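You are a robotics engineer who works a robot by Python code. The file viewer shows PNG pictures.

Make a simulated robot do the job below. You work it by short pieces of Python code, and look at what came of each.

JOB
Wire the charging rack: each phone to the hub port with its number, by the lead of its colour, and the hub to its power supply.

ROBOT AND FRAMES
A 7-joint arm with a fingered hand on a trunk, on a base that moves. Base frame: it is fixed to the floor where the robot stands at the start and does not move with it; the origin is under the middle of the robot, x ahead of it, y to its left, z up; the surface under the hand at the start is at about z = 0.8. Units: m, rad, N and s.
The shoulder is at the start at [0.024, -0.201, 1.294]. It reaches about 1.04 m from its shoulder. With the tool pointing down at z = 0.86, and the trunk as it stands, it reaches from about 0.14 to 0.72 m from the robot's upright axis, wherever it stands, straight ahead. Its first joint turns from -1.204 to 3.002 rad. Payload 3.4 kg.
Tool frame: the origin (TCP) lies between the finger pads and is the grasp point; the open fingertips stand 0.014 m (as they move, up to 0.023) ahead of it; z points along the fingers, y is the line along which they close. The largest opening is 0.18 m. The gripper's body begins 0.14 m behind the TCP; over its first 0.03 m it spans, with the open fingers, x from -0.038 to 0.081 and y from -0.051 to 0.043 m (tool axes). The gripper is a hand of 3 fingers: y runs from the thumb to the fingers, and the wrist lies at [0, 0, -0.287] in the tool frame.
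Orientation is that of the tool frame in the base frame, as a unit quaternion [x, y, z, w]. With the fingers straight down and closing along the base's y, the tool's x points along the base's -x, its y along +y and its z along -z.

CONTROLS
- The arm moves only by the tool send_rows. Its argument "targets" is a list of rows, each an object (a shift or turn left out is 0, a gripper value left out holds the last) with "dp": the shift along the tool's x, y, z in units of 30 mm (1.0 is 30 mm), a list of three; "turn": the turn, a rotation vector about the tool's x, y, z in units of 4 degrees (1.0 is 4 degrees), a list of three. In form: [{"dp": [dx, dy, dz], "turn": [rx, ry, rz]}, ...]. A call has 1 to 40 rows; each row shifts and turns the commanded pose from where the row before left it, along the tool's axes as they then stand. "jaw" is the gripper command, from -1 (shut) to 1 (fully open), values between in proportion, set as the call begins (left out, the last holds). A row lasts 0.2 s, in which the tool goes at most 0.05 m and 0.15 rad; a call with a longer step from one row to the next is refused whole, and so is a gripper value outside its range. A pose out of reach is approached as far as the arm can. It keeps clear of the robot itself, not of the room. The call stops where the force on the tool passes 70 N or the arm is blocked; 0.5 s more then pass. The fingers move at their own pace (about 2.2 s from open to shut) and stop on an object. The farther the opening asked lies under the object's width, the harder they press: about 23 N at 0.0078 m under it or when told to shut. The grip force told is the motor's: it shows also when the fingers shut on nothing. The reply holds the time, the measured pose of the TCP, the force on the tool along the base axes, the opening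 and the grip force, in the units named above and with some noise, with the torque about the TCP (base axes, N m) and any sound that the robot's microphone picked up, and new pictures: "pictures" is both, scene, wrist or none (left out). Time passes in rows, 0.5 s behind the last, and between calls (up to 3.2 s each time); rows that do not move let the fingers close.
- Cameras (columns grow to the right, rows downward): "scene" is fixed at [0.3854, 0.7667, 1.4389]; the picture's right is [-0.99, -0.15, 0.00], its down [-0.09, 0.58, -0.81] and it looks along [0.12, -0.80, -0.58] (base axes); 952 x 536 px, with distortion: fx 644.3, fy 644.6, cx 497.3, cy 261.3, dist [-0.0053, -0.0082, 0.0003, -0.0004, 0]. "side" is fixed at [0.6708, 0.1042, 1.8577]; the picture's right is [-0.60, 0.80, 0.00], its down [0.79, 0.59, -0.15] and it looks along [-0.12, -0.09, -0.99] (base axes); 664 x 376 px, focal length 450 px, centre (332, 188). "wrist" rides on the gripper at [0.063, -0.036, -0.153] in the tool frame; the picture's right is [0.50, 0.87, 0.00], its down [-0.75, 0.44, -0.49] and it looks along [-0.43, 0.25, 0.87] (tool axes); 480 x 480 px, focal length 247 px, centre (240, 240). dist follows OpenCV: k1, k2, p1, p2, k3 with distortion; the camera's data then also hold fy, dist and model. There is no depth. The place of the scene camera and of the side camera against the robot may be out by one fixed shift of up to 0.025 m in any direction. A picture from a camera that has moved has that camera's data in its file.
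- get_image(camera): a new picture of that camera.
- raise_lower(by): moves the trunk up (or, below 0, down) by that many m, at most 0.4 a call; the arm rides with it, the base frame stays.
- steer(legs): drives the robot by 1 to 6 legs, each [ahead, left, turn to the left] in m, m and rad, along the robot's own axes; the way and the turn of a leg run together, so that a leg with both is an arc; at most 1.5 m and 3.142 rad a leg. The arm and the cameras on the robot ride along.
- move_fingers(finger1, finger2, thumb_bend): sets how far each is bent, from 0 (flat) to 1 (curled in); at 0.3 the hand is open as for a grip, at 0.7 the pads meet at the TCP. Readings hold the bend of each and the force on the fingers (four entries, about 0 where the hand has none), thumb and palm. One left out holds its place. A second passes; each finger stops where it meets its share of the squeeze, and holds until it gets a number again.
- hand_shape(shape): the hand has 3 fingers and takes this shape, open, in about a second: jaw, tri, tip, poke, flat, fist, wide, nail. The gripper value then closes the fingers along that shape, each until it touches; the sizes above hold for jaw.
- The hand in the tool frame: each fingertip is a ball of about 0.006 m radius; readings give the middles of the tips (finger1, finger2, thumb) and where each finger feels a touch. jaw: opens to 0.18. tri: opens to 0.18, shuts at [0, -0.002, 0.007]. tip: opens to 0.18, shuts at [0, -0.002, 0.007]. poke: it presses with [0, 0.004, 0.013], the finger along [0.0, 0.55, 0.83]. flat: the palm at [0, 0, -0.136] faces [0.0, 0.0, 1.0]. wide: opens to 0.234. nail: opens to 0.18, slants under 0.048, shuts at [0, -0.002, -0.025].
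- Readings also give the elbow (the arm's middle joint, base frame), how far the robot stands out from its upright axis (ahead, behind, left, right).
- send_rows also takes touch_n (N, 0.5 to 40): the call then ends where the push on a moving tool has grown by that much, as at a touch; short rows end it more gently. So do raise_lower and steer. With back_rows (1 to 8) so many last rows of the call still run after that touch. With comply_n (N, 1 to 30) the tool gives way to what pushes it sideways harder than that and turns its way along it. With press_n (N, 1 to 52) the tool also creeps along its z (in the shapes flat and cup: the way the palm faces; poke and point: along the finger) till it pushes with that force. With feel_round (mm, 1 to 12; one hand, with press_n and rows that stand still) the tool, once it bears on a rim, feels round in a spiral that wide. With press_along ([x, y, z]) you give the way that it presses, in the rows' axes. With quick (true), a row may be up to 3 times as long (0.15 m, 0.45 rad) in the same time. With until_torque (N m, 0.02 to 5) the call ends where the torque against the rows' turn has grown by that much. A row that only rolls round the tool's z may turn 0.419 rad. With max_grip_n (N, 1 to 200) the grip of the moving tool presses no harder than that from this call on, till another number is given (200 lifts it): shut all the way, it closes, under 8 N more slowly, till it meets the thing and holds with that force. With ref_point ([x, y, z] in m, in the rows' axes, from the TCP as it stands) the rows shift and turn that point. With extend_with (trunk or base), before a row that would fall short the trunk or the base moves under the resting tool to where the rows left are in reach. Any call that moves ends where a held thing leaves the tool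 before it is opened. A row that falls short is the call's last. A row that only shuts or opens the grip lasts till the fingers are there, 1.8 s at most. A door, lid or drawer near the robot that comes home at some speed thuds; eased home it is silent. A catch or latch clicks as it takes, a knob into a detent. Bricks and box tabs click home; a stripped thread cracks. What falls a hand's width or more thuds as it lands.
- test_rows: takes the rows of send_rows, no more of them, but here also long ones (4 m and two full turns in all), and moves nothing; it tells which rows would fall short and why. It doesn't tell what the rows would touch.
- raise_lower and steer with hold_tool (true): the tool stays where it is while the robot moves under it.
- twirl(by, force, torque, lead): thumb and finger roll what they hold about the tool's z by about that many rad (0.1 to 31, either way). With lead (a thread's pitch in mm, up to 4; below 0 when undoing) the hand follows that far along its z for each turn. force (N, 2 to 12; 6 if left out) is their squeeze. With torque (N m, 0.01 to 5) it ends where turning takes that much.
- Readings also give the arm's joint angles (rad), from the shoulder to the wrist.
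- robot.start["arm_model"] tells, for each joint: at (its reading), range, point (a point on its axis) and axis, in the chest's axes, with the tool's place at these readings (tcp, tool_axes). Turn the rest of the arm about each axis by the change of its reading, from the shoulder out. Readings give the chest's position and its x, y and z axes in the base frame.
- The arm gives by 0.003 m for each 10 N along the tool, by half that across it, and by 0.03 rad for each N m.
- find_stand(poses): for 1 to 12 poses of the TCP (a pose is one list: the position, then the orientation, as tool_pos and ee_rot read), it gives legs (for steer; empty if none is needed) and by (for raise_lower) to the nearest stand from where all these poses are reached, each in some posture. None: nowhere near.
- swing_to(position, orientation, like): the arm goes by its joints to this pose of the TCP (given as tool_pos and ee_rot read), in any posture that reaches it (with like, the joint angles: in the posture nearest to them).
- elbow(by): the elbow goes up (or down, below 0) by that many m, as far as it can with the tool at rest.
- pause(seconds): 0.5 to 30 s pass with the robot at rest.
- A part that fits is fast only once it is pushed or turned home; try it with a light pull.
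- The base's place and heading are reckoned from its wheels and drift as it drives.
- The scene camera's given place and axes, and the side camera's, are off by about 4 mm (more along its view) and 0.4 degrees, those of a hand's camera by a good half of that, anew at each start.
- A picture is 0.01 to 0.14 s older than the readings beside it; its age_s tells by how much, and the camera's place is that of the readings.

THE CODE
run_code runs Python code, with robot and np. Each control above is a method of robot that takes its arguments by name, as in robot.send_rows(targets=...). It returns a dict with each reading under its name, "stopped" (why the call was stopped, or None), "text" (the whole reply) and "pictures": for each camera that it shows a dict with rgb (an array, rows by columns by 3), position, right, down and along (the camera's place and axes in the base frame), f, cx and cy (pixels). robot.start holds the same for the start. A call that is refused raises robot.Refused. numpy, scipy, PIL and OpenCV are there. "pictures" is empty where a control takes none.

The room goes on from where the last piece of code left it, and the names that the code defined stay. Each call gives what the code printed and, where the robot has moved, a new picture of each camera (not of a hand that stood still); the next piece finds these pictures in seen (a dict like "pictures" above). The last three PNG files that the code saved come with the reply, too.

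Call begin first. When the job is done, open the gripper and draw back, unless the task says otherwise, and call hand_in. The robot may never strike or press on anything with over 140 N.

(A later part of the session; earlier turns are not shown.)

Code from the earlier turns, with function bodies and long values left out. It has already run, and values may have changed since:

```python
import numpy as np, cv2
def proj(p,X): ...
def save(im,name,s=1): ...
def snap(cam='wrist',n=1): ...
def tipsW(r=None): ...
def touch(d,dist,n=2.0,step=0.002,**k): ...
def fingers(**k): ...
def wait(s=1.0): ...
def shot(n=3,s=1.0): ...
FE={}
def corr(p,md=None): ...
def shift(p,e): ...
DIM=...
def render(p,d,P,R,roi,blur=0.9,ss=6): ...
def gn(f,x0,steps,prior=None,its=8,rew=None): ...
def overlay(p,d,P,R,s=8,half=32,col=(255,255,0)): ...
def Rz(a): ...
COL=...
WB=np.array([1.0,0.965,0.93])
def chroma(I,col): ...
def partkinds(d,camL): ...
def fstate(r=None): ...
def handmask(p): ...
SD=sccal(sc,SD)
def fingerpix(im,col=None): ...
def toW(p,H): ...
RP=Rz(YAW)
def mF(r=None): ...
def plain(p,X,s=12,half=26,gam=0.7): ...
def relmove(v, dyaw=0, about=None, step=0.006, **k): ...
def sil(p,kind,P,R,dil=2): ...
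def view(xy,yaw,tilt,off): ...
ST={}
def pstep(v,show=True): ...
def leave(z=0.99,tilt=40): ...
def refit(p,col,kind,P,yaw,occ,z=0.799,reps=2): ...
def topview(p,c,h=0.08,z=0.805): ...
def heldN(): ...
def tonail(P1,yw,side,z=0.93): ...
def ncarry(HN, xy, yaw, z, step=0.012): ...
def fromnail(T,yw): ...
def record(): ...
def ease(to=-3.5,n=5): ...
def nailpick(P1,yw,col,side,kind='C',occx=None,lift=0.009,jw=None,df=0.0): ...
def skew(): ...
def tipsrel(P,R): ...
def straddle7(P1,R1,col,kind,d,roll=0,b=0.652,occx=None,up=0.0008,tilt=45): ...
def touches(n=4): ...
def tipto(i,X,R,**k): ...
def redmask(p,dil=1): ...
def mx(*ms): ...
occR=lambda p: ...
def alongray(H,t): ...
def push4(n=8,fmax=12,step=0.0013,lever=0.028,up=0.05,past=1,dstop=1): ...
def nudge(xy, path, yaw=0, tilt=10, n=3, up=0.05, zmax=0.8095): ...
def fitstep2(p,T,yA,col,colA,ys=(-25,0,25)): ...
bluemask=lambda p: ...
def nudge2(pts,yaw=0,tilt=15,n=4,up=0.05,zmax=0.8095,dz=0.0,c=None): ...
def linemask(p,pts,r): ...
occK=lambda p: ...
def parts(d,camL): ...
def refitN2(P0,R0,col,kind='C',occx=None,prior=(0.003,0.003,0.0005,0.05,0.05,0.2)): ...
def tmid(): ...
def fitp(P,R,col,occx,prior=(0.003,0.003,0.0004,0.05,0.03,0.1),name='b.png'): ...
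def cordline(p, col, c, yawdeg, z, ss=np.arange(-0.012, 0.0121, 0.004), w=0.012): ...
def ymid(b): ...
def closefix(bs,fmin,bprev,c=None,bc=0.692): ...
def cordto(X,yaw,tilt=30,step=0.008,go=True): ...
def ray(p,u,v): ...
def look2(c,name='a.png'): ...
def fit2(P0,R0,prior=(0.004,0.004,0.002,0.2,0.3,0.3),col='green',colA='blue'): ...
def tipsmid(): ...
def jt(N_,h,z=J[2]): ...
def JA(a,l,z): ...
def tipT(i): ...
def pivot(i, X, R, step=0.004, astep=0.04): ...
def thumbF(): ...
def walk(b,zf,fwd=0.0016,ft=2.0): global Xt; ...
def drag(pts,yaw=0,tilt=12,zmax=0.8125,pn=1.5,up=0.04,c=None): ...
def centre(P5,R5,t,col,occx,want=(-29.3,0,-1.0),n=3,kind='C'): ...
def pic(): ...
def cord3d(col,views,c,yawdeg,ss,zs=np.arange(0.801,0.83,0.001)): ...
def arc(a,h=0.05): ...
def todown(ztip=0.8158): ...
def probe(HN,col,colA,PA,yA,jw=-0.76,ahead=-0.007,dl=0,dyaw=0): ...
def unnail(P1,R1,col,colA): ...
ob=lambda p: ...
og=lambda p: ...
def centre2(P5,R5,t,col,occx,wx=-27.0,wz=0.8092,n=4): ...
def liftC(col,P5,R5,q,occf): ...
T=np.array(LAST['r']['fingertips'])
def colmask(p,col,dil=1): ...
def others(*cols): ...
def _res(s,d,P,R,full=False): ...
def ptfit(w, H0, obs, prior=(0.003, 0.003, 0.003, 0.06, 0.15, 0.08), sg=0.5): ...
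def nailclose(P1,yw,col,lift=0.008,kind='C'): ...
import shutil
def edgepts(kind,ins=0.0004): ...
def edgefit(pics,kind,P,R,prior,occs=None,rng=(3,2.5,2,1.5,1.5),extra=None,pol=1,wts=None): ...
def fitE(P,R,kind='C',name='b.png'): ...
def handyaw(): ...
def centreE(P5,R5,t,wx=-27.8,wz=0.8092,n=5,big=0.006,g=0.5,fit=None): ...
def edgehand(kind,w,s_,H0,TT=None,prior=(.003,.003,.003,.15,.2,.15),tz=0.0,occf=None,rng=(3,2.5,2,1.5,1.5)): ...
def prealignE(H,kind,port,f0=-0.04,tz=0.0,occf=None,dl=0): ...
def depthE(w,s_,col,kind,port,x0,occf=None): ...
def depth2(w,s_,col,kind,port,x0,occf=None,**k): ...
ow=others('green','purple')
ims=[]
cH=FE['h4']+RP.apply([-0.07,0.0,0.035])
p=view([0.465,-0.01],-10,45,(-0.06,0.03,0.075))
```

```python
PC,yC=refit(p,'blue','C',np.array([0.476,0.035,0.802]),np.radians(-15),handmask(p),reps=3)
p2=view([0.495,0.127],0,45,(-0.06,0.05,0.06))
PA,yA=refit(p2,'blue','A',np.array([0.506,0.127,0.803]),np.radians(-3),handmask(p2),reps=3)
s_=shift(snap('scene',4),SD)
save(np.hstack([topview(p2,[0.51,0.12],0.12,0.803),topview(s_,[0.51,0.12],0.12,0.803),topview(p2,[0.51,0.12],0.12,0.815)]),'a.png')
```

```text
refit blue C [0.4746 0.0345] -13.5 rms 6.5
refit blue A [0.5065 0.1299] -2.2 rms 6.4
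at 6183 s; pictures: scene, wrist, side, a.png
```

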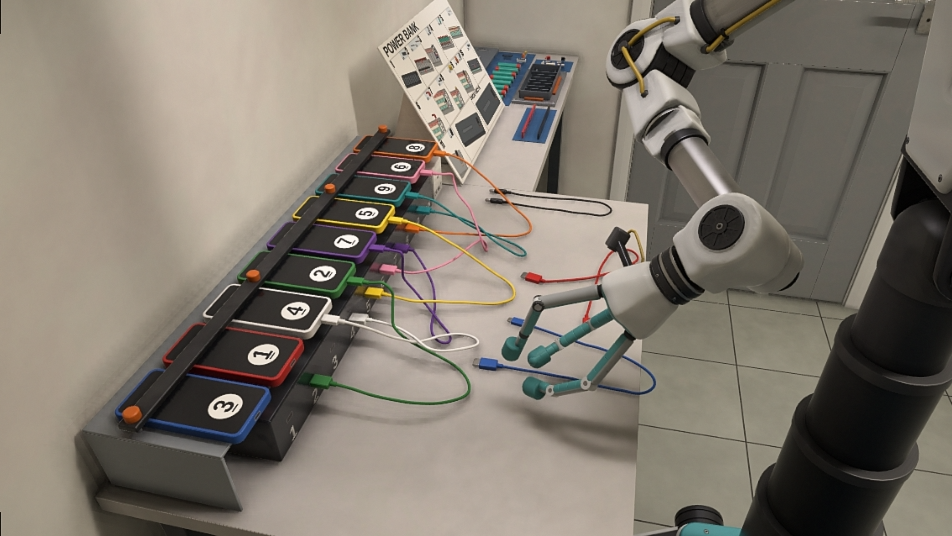

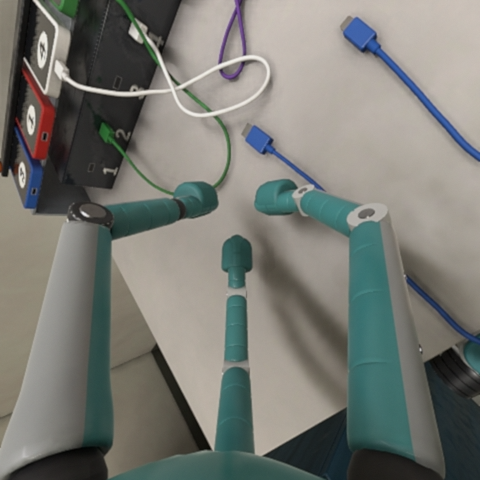

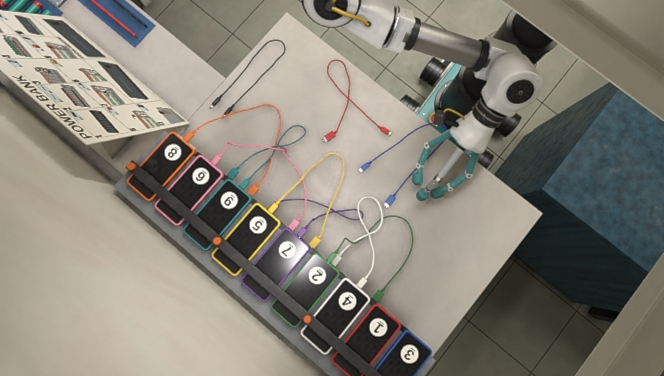

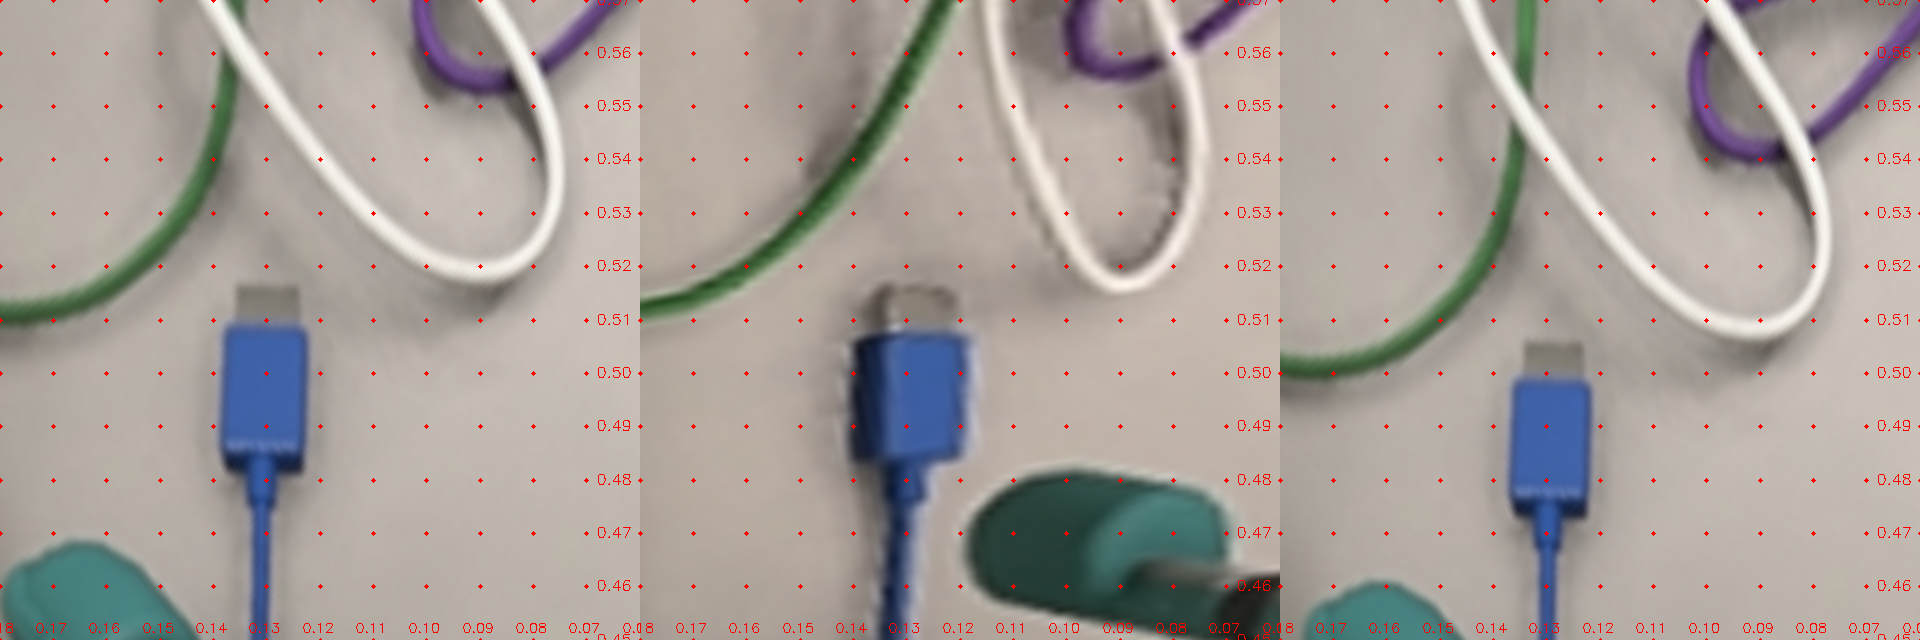

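```python
tonail(PC,yC,2)
HN=nailpick(PC+Rz(yC).apply([-0.001,0,0]),yC,'blue',2)
shutil.copy('a.png','c.png')
relmove([0,0,0.016]);heldN()
ncarry(HN,[0.488,0.10],0,0.827)
ncarry(HN,[0.485,0.18],15,0.827)
s1=snap('scene',1)
ncarry(HN,[0.478,0.108],0,0.827)
q=corr(shot(3,0.6));s2=snap('scene',1)
save(np.hstack([s1['rgb'][280:480,400:720],s2['rgb'][280:480,400:720]]).repeat(2,0).repeat(2,1),'a.png')
```

```text
q [1.28, 0.81, -1.73, 2.24, 1.17, -1.41, -1.95] elbow [0.32, -0.3, 1.29]
refit blue C [0.4741 0.0347] -13.2 rms 5.4
recheck [ 1.8 -2.8  0. ]
down True [0.8076 0.8078 0.8074]
tips [[15.0, 8.7, -24.9], [-15.0, 8.3, -25.1], [0.0, -17.4, -26.0]] f 0.2 0.6 3.9 g 0.1 w 0.0223 F [0.2, -0.19, 2.57] z 0.7819
tips [[12.0, 6.9, -25.3], [-9.8, 5.9, -26.5], [-0.2, -13.3, -27.1]] f 6.0 3.2 4.9 g 5.0 w 0.0164 F [-0.21, -0.59, 5.13] z 0.7816
tips [[12.0, 7.2, -25.1], [-9.8, 5.9, -26.5], [0.2, -12.5, -25.7]] f 4.3 2.9 1.8 g 5.1 w 0.0152 F [0.25, 0.0, -0.24] z 0.7895
[[0.0086, 0.0035, -0.0251], [-0.007, 0.0036, -0.0264], [0.0047, -0.0103, -0.0266]]
pose [0.4777 0.033  0.8113] yaw,pitch(down),roll [-20.9  -1.1  -0.2] rms 4.8
tips [[11.7, 5.5, -24.8], [-10.0, 4.8, -25.3], [0.2, -11.9, -26.7]] f 3.8 3.0 1.6 g 3.7 w 0.0133 F [0.3, 0.2, -0.7] z 0.8041
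tips [[11.7, 5.5, -24.8], [-10.0, 4.8, -25.3], [0.2, -11.9, -26.7]] f 3.8 3.1 1.6 g 3.0 w 0.0133 F [1.1, -0.3, -0.2] z 0.8042
tips [[11.7, 5.5, -24.8], [-10.0, 4.8, -25.3], [0.2, -11.9, -26.7]] f 3.7 3.0 1.7 g 3.6 w 0.0133 F [0.3, -0.2, 0.0] z 0.8051
at 6214 s; pictures: scene, wrist, side, c.png, a.png
```

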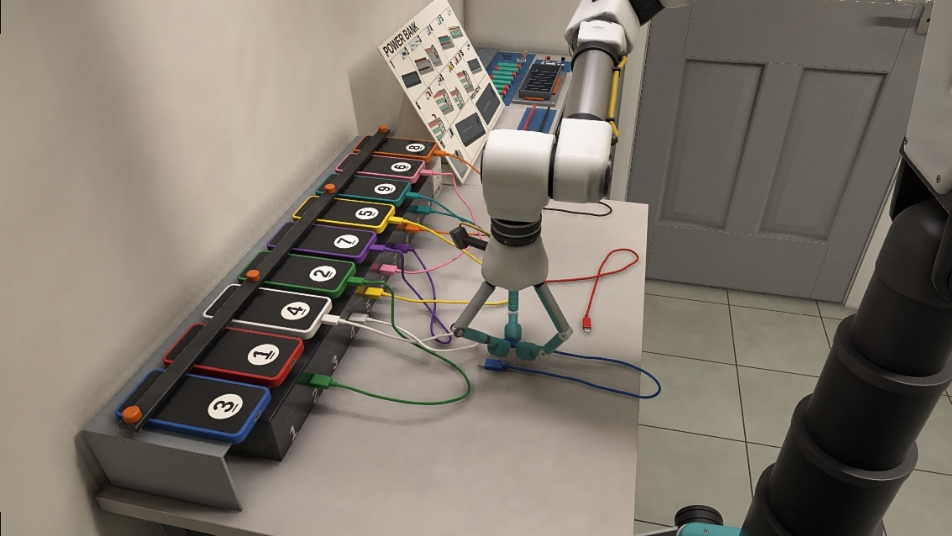

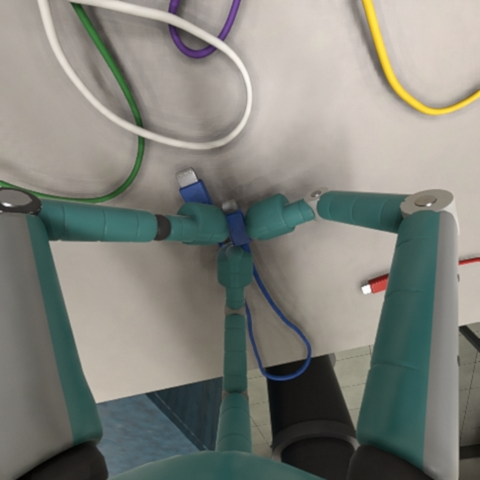

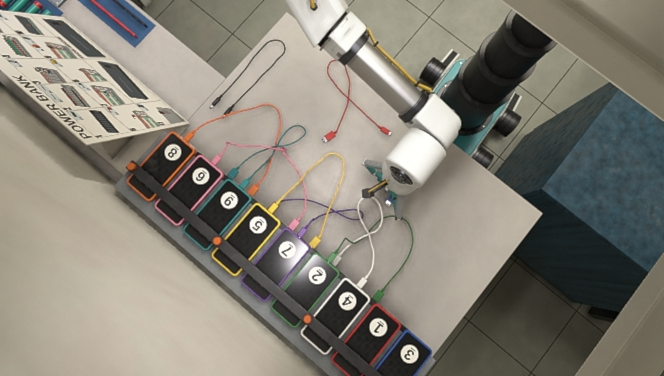

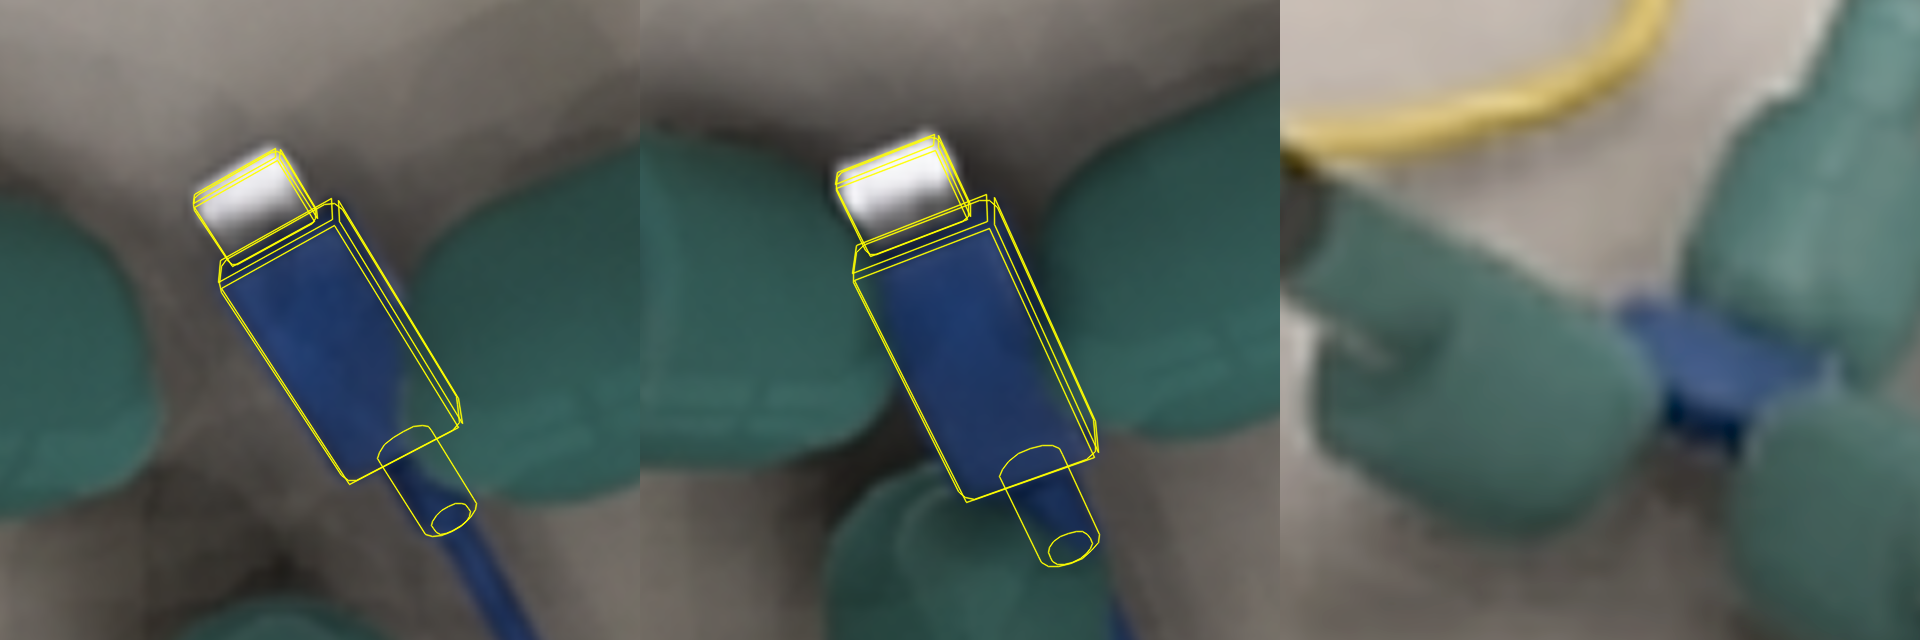

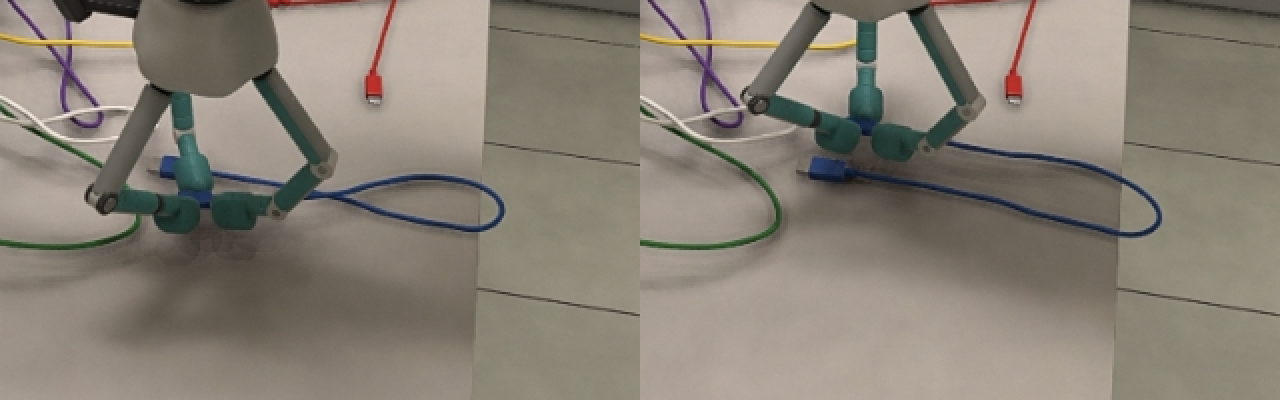

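```python
PA,yA=refit(q,'blue','A',PA+[-0.006,0.002,0],yA,mx(fingerpix(q['rgb']),sil(q,DIM['C'],*toW(q,HN))),reps=3)
T=PA+Rz(yA).apply([-0.008,-0.028,0]);ncarry(HN,T[:2],np.degrees(yA),0.822)
q=corr(shot(3,0.6));PA,yA=refit(q,'blue','A',PA,yA,mx(fingerpix(q['rgb']),sil(q,DIM['C'],*toW(q,HN))),reps=3);im1=overlay(q,DIM['A'],PA,Rz(yA),10,32)
HN,q=refitN2(*toW(q,HN),'blue',occx=lambda p:sil(p,DIM['A'],PA,Rz(yA)))
save(np.hstack([im1,overlay(q,DIM['C'],*toW(q,HN),10,32)]),'c.png')
P1,R1=probe(HN,'blue','blue',PA,yA,jw=-0.78,ahead=-0.0075,dyaw=0)
```

```text
Traceback (most recent call last):
  File "code628", line 1, in <module>
    PA,yA=refit(q,'blue','A',PA+[-0.006,0.002,0],yA,mx(fingerpix(q['rgb']),sil(q,DIM['C'],*toW(q,HN))),reps=3)
                                                                           ~~~^^^^^^^^^^^^^^^^^^^^^^^
  File "code111", line 3, in sil
    for pts in parts(DIM[kind],R.inv().apply(p['position']-P)):
                     ~~~^^^^^^
TypeError: unhashable type: 'dict'
at 6214 s; pictures: none, as the robot has not moved
```

```python
PA,yA=refit(q,'blue','A',PA+[-0.006,0.002,0],yA,mx(fingerpix(q['rgb']),sil(q,'C',*toW(q,HN))),reps=3)
T=PA+Rz(yA).apply([-0.008,-0.028,0]);ncarry(HN,T[:2],np.degrees(yA),0.822)
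q=corr(shot(3,0.6));PA,yA=refit(q,'blue','A',PA,yA,mx(fingerpix(q['rgb']),sil(q,'C',*toW(q,HN))),reps=3);im1=overlay(q,DIM['A'],PA,Rz(yA),10,32)
HN,q=refitN2(*toW(q,HN),'blue',occx=lambda p:sil(p,'A',PA,Rz(yA)))
save(np.hstack([im1,overlay(q,DIM['C'],*toW(q,HN),10,32)]),'c.png')
```

```text
refit blue A [0.4971 0.1305] -0.9 rms 4.7
tips [[11.7, 5.5, -24.8], [-10.0, 4.8, -25.3], [0.2, -11.9, -26.7]] f 3.9 3.0 1.7 g 3.3 w 0.0133 F [-0.7, -0.8, -0.2] z 0.7983
refit blue A [0.4953 0.1334] 3.5 rms 5.6
pose [0.4907 0.1034 0.8219] yaw,pitch(down),roll [-5.3 -1.1 -0.3] rms 3.3
at 6216 s; pictures: scene, wrist, side, b.png, c.png
```

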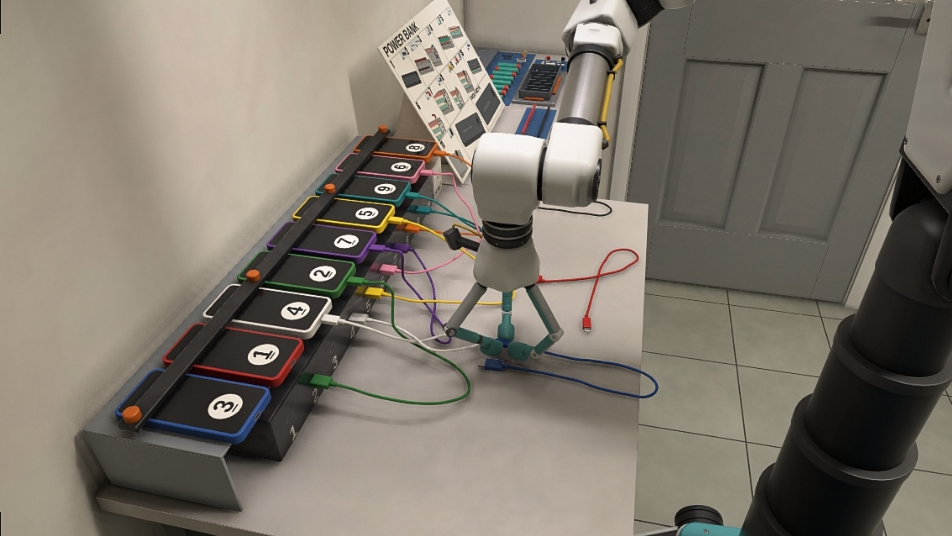

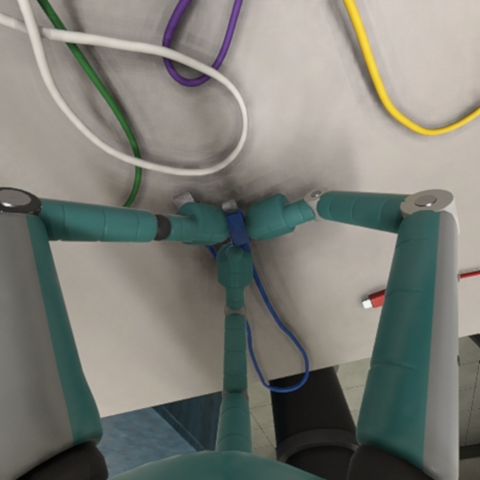

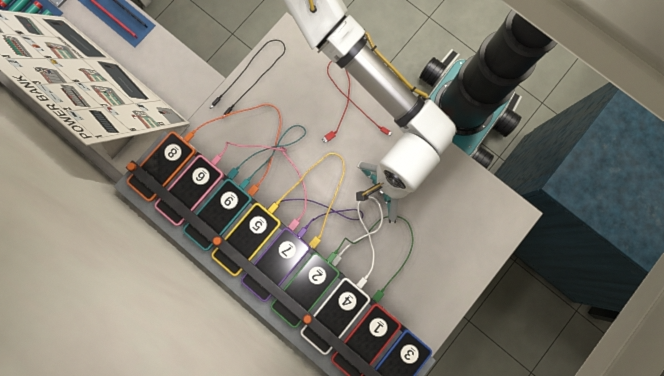

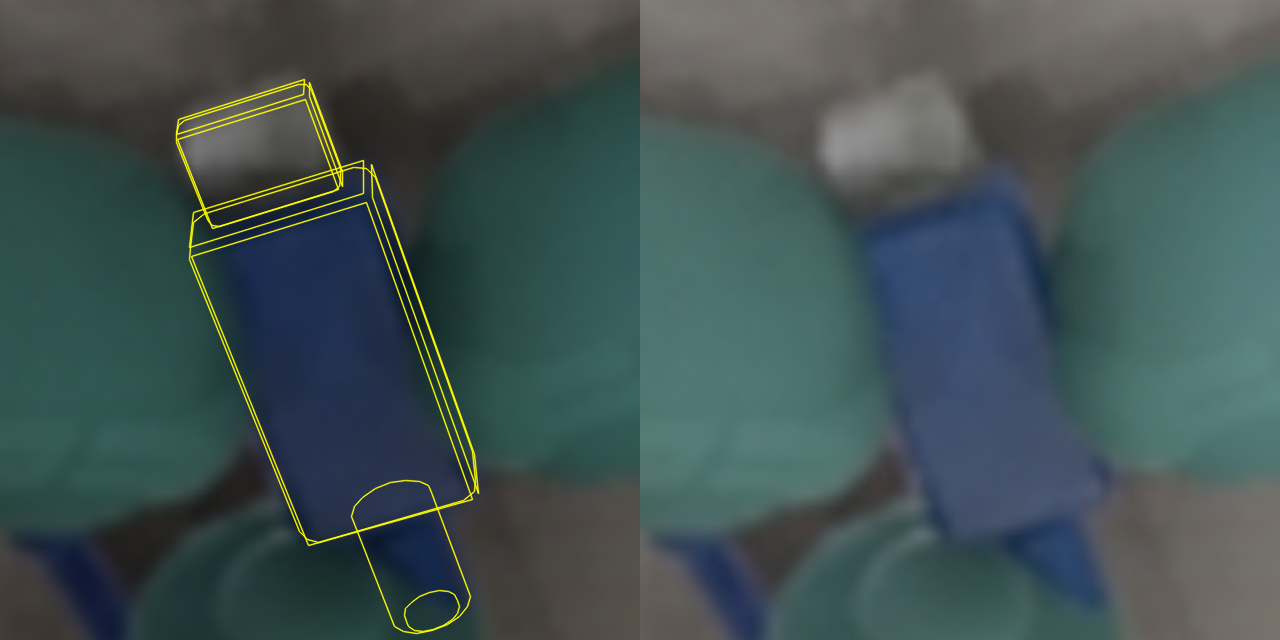

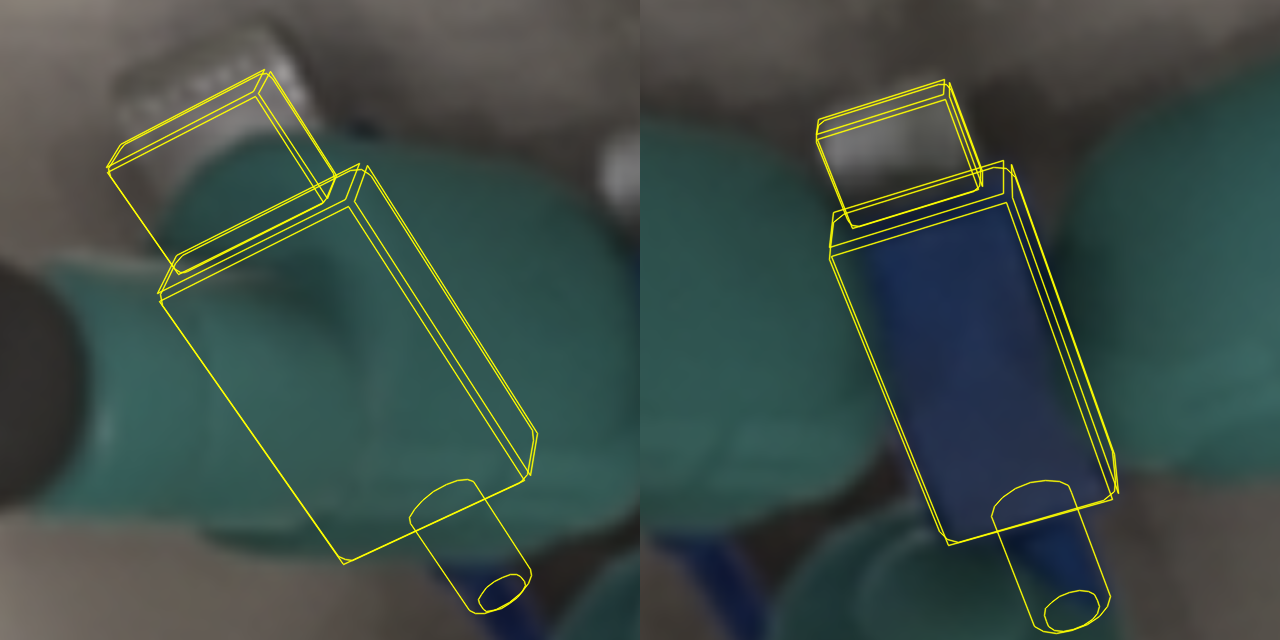

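```python
PA=np.array([0.4974,0.1310,0.8025]);yA=np.radians(-0.5)
P1,R1=probe(HN,'blue','blue',PA,yA,jw=-0.78,ahead=-0.0075,dyaw=0)
```

```text
tips [[11.7, 5.5, -24.8], [-10.0, 4.8, -25.3], [0.2, -11.9, -26.7]] f 3.7 3.0 1.7 g 3.4 w 0.0133 F [-0.6, -0.3, 0.6] z 0.7947
off [-0.8  2.3  0. ]
on step [0.8147 0.8152 0.8165] [ 0.1 -0.   0.2]
tips [[14.6, 7.6, -25.9], [-14.6, 8.2, -25.3], [0.6, -16.2, -24.4]] f 0.0 0.0 0.1 g 0.0 w 0.0204 F [-0.12, -0.26, -0.04] z 0.7899
pose [0.4881 0.1319 0.8098] yaw,pitch(down),roll [10.7 -0.8  0.3] rms 7.6
moved [-1.5  2.2  0.2] 11.4 rel A [-9.3  0.8  7.3]
at 6225 s; pictures: scene, wrist, side, b.png
```

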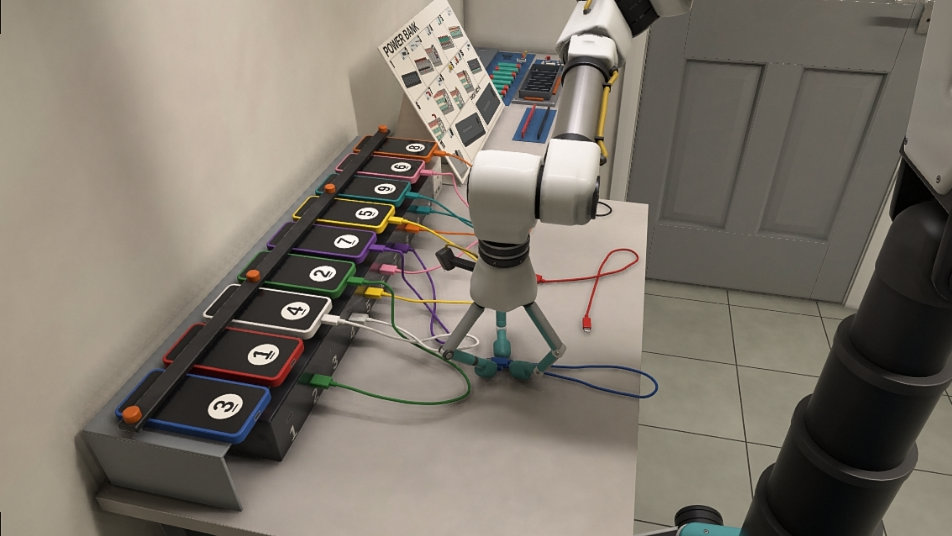

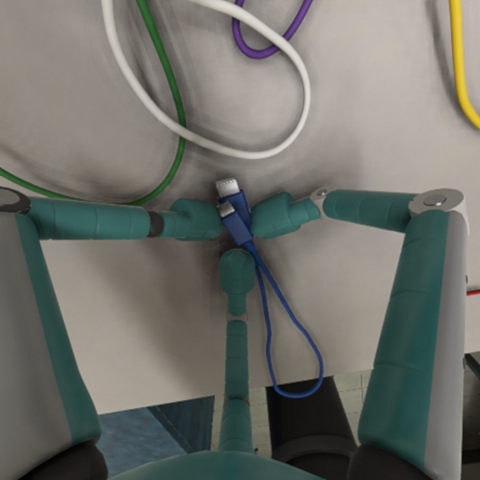

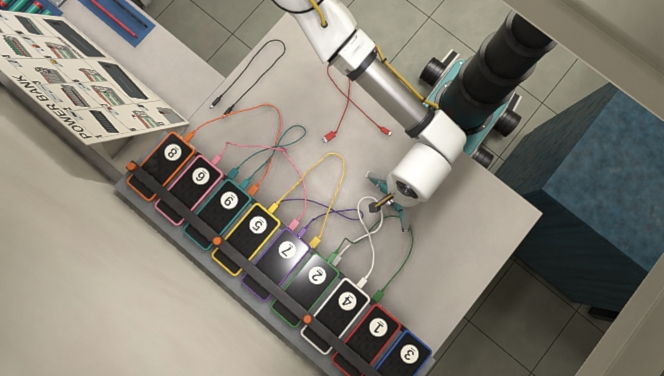

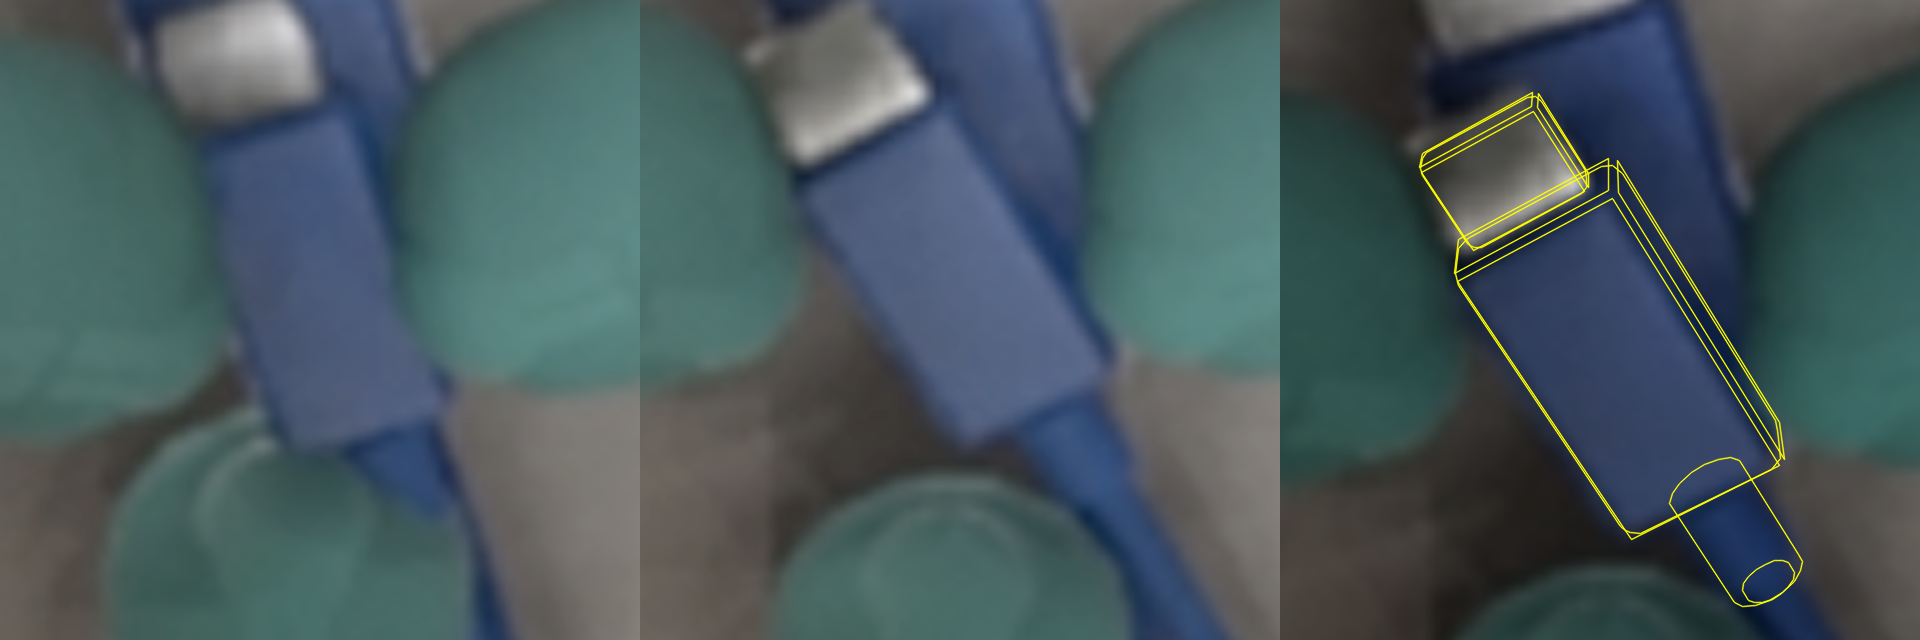

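```python
ok,P2,R2=unnail(P1,R1,'blue','blue');print(ok,(Rz(-yA).apply(P2-R2.apply([0.011,0,0])-PA)*1000).round(1))
if ok:
    y2=R2.as_euler('ZYX')[0];p=fromnail(P2,y2)
    p=view(P2[:2],np.degrees(y2),45,(-0.075,0.05,0.06));s_=shift(snap('scene',5),SD);cW=P2-R2.apply([0.008,0,0])
    save(np.hstack([plain(p,cW,16,20),plain(s_,cW,16,20),overlay(p,DIM['C'],P2,R2,16,20)]),'c.png')
```

```text
pose [0.4881 0.132  0.8098] yaw,pitch(down),roll [10.5 -0.2  0.3] rms 7.6
joint moved 0.4
pose [0.489  0.1313 0.8098] yaw,pitch(down),roll [11.1  1.2  0.2] rms 7.9
joint moved 1.7
True [-19.1  -2.    7.6]
at 6243 s; pictures: scene, wrist, side, b.png, a.png, c.png
```

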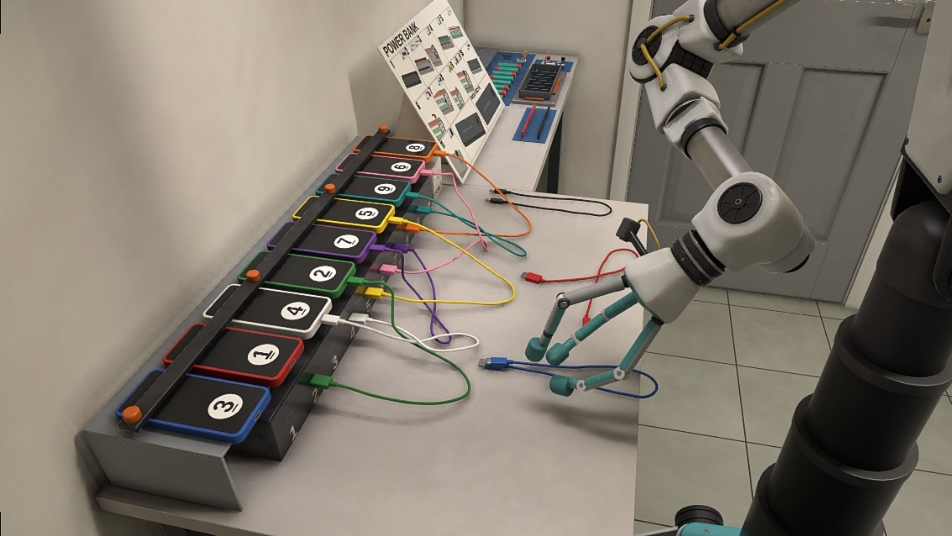

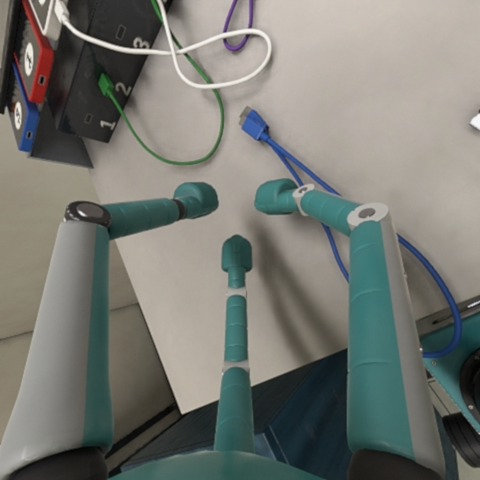

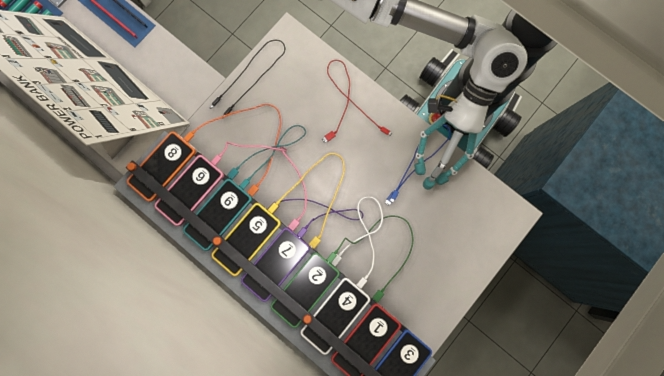

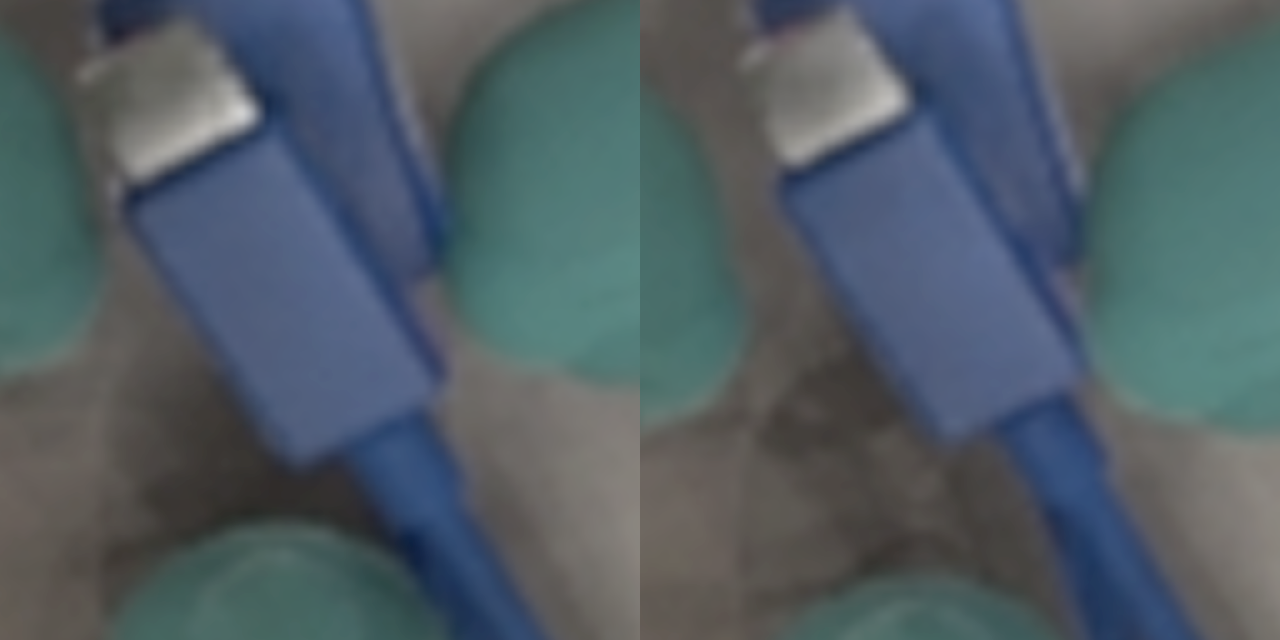

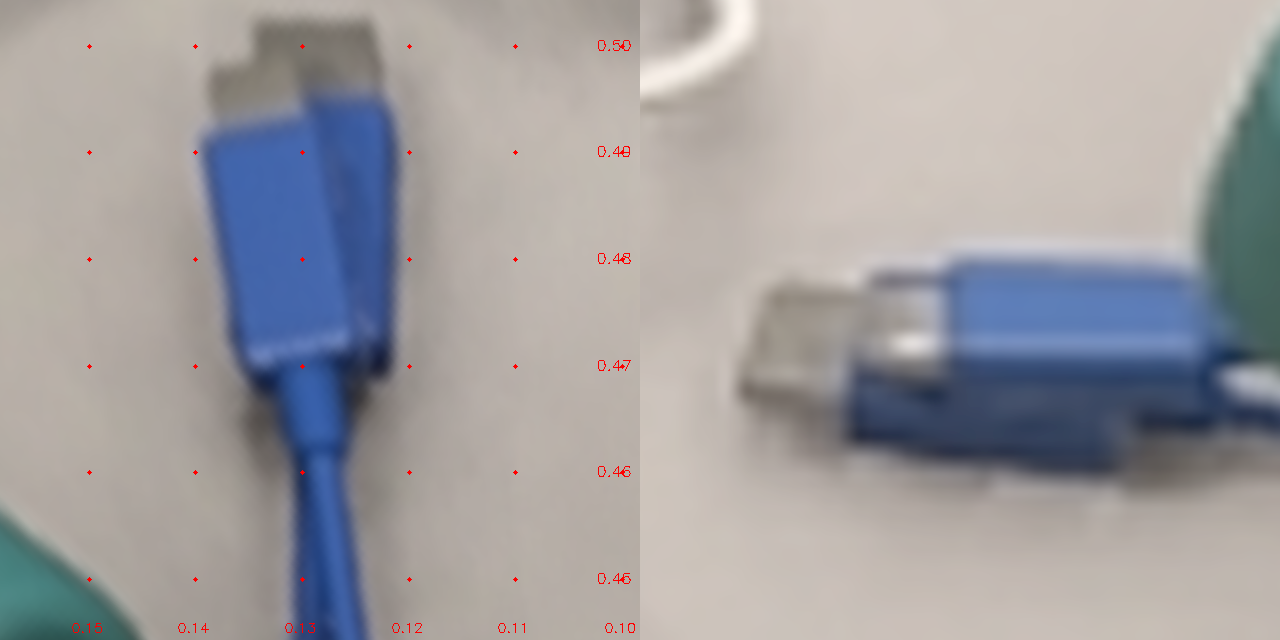

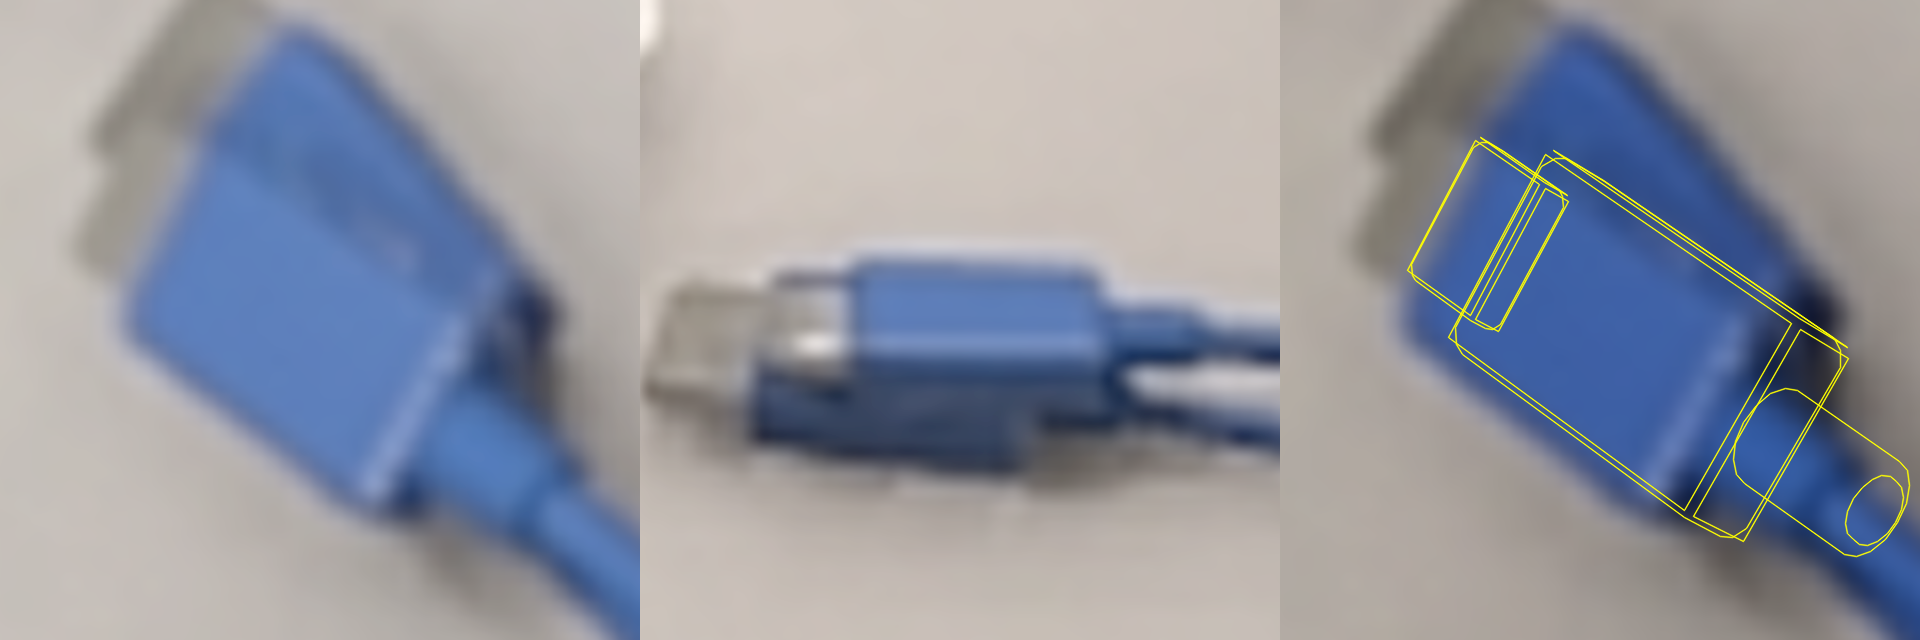

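```python
def colalpha(p,col):
    a=p['rgb'].astype(float)/WB;u=np.array(COL[col])/WB;u=u-u.mean();u/=np.linalg.norm(u)
    return (a@u)/np.maximum(a.mean(2),25)
def pairfit(p,col,PC,yC,PA,yA,occ,sA=0.002):
    dC,dA=DIM['C'],DIM['A'];x0=np.r_[PC[:2],yC,PA[:2],yA]
    pts=np.r_[PC+Rz(yC).apply([[a,b,c] for a in(-0.027,0.006) for b in(-0.007,0.007) for c in(-0.003,0.003)]),PA+Rz(yA).apply([[a,b,c] for a in(-0.024,0.003) for b in(-0.008,0.008) for c in(-0.004,0.004)])]
    uv=proj(p,pts);x_0,y_0=np.floor(uv.min(0)).astype(int)-4;x_1,y_1=np.ceil(uv.max(0)).astype(int)+5;roi=(x_0,y_0,x_1,y_1)
    m=np.zeros((y_1-y_0,x_1-x_0),np.uint8);cv2.fillConvexPoly(m,cv2.convexHull(np.round(uv-[x_0,y_0]).astype(np.int32)),1);m=cv2.dilate(m,np.ones((5,5),np.uint8))>0
    m&=occ[y_0:y_1,x_0:x_1]==0
    a=p['rgb'][y_0:y_1,x_0:x_1].astype(float);I=chroma(a.reshape(-1,3),col).reshape(a.shape[:2]);top=np.percentile(I[m],80);bg=np.percentile(I[m],15)
    I=np.clip((I-bg)/(0.8*(top-bg)),0,1)[m]
    def al(d,P,R):
        r=render(p,d,P,R,roi,0.8);kd=np.array(list('g'+partkinds(d,R.inv().apply(p['position']-P))));return r[...,(kd=='b')|(kd=='r')].sum(2),1-r[...,0]
    def f(y):
        x=x0+y;cb,ct=al(dC,np.r_[x[:2],0.8098],Rz(x[2]));ab,at=al(dA,np.r_[x[3:5],0.8032],Rz(x[5]))
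        return np.r_[40*(np.clip((cb+(1-ct)*ab)/0.8,0,1)[m]-I),10*y/np.array([0.004,0.004,0.15,sA,sA,0.08])]
    y,sg,rms=gn(f,np.zeros(6),[2e-4,2e-4,0.015]*2);x=x0+y
    print('pair C',x[:2].round(4),round(np.degrees(x[2]),1),'A',x[3:5].round(4),round(np.degrees(x[5]),1),'rms %.1f'%rms)
    return np.r_[x[:2],0.8098],x[2],np.r_[x[3:5],0.8032],x[5]
P4,y4,PA,yA=pairfit(p,'blue',np.array([0.4915,0.1343,0.8098]),np.radians(10),np.array([0.4985,0.129,0.8032]),np.radians(-2),handmask(p))
P4,y4,PA,yA=pairfit(p,'blue',P4,y4,PA,yA,handmask(p))
save(np.hstack([overlay(p,DIM['C'],P4,Rz(y4),14,23),overlay(p,DIM['A'],PA,Rz(yA),14,23),overlay(s_,DIM['C'],P4,Rz(y4),14,23)]),'c.png')
```

```text
pair C [0.4925 0.133 ] 11.7 A [0.5    0.1295] -0.4 rms 4.6
pair C [0.4925 0.133 ] 11.7 A [0.5    0.1295] -0.4 rms 4.5
at 6243 s; pictures: c.png
```

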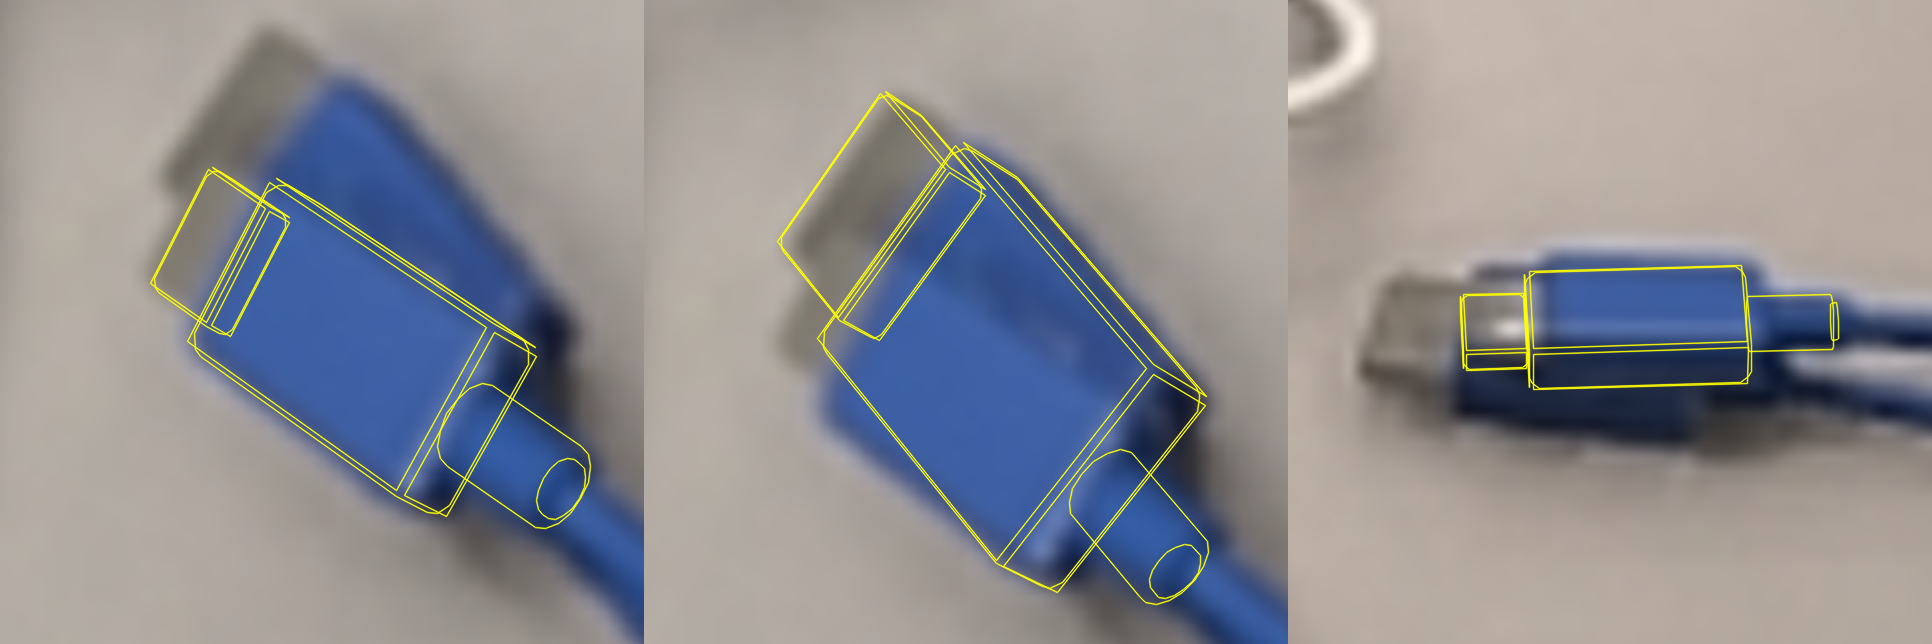

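```python
PD=dict(col='blue',PA=PA,yA=yA,PC=P4,yC=y4)
def occA(p):
    return (sil(p,'A',PD['PA'],Rz(PD['yA']))>0).astype(np.uint8)&(cv2.erode((sil(p,'C',PD['PC'],Rz(PD['yC']))>0).astype(np.uint8),np.ones((5,5),np.uint8))==0)
def fitP(P,R,name='b.png'):
    q=corr(shot(3,0.5));P2,y2,PD['PA'],PD['yA']=pairfit(q,PD['col'],np.r_[P[:2],0.8098],R.as_euler('ZYX')[0],PD['PA'],PD['yA'],handmask(q));R2=Rz(y2);PD.update(PC=P2,yC=y2)
    t=tipsrel(P2,R2);print('tips in plug frame',(t*1000).round(1).tolist(),'tip z',tipsW()[:2,2].round(4))
    save(np.hstack([overlay(q,DIM['C'],P2,R2,10,32),plain(shift(snap('scene',3),SD),P2-R2.apply([0.01,0,0]),16,20)]),name);return P2,R2,t
P4s=P4-Rz(y4).apply([0.001,0,0])
P5,R5,t=straddle7(P4s,Rz(y4),'blue','C',0.0283,roll=0,b=0.666,tilt=36,occx=occA)
P5,R5,t=fitP(P4,Rz(y4))
```

```text
down True [0.8085 0.8096 0.9117]
pose [0.4917 0.1324 0.8101] yaw,pitch(down),roll [ 8.6 -2.9 -0.7] rms 7.9
tips in plug frame [[-29.3, -14.4, 0.9], [-32.2, 10.6, 2.0]] tip z [0.8089 0.8096]
pair C [0.4918 0.1337] 11.6 A [0.4993 0.1304] -0.6 rms 3.3
tips in plug frame [[-30.4, -14.0, -0.0], [-32.1, 11.1, 0.6]] tip z [0.8089 0.8096]
at 6254 s; pictures: scene, wrist, side, b.png
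```

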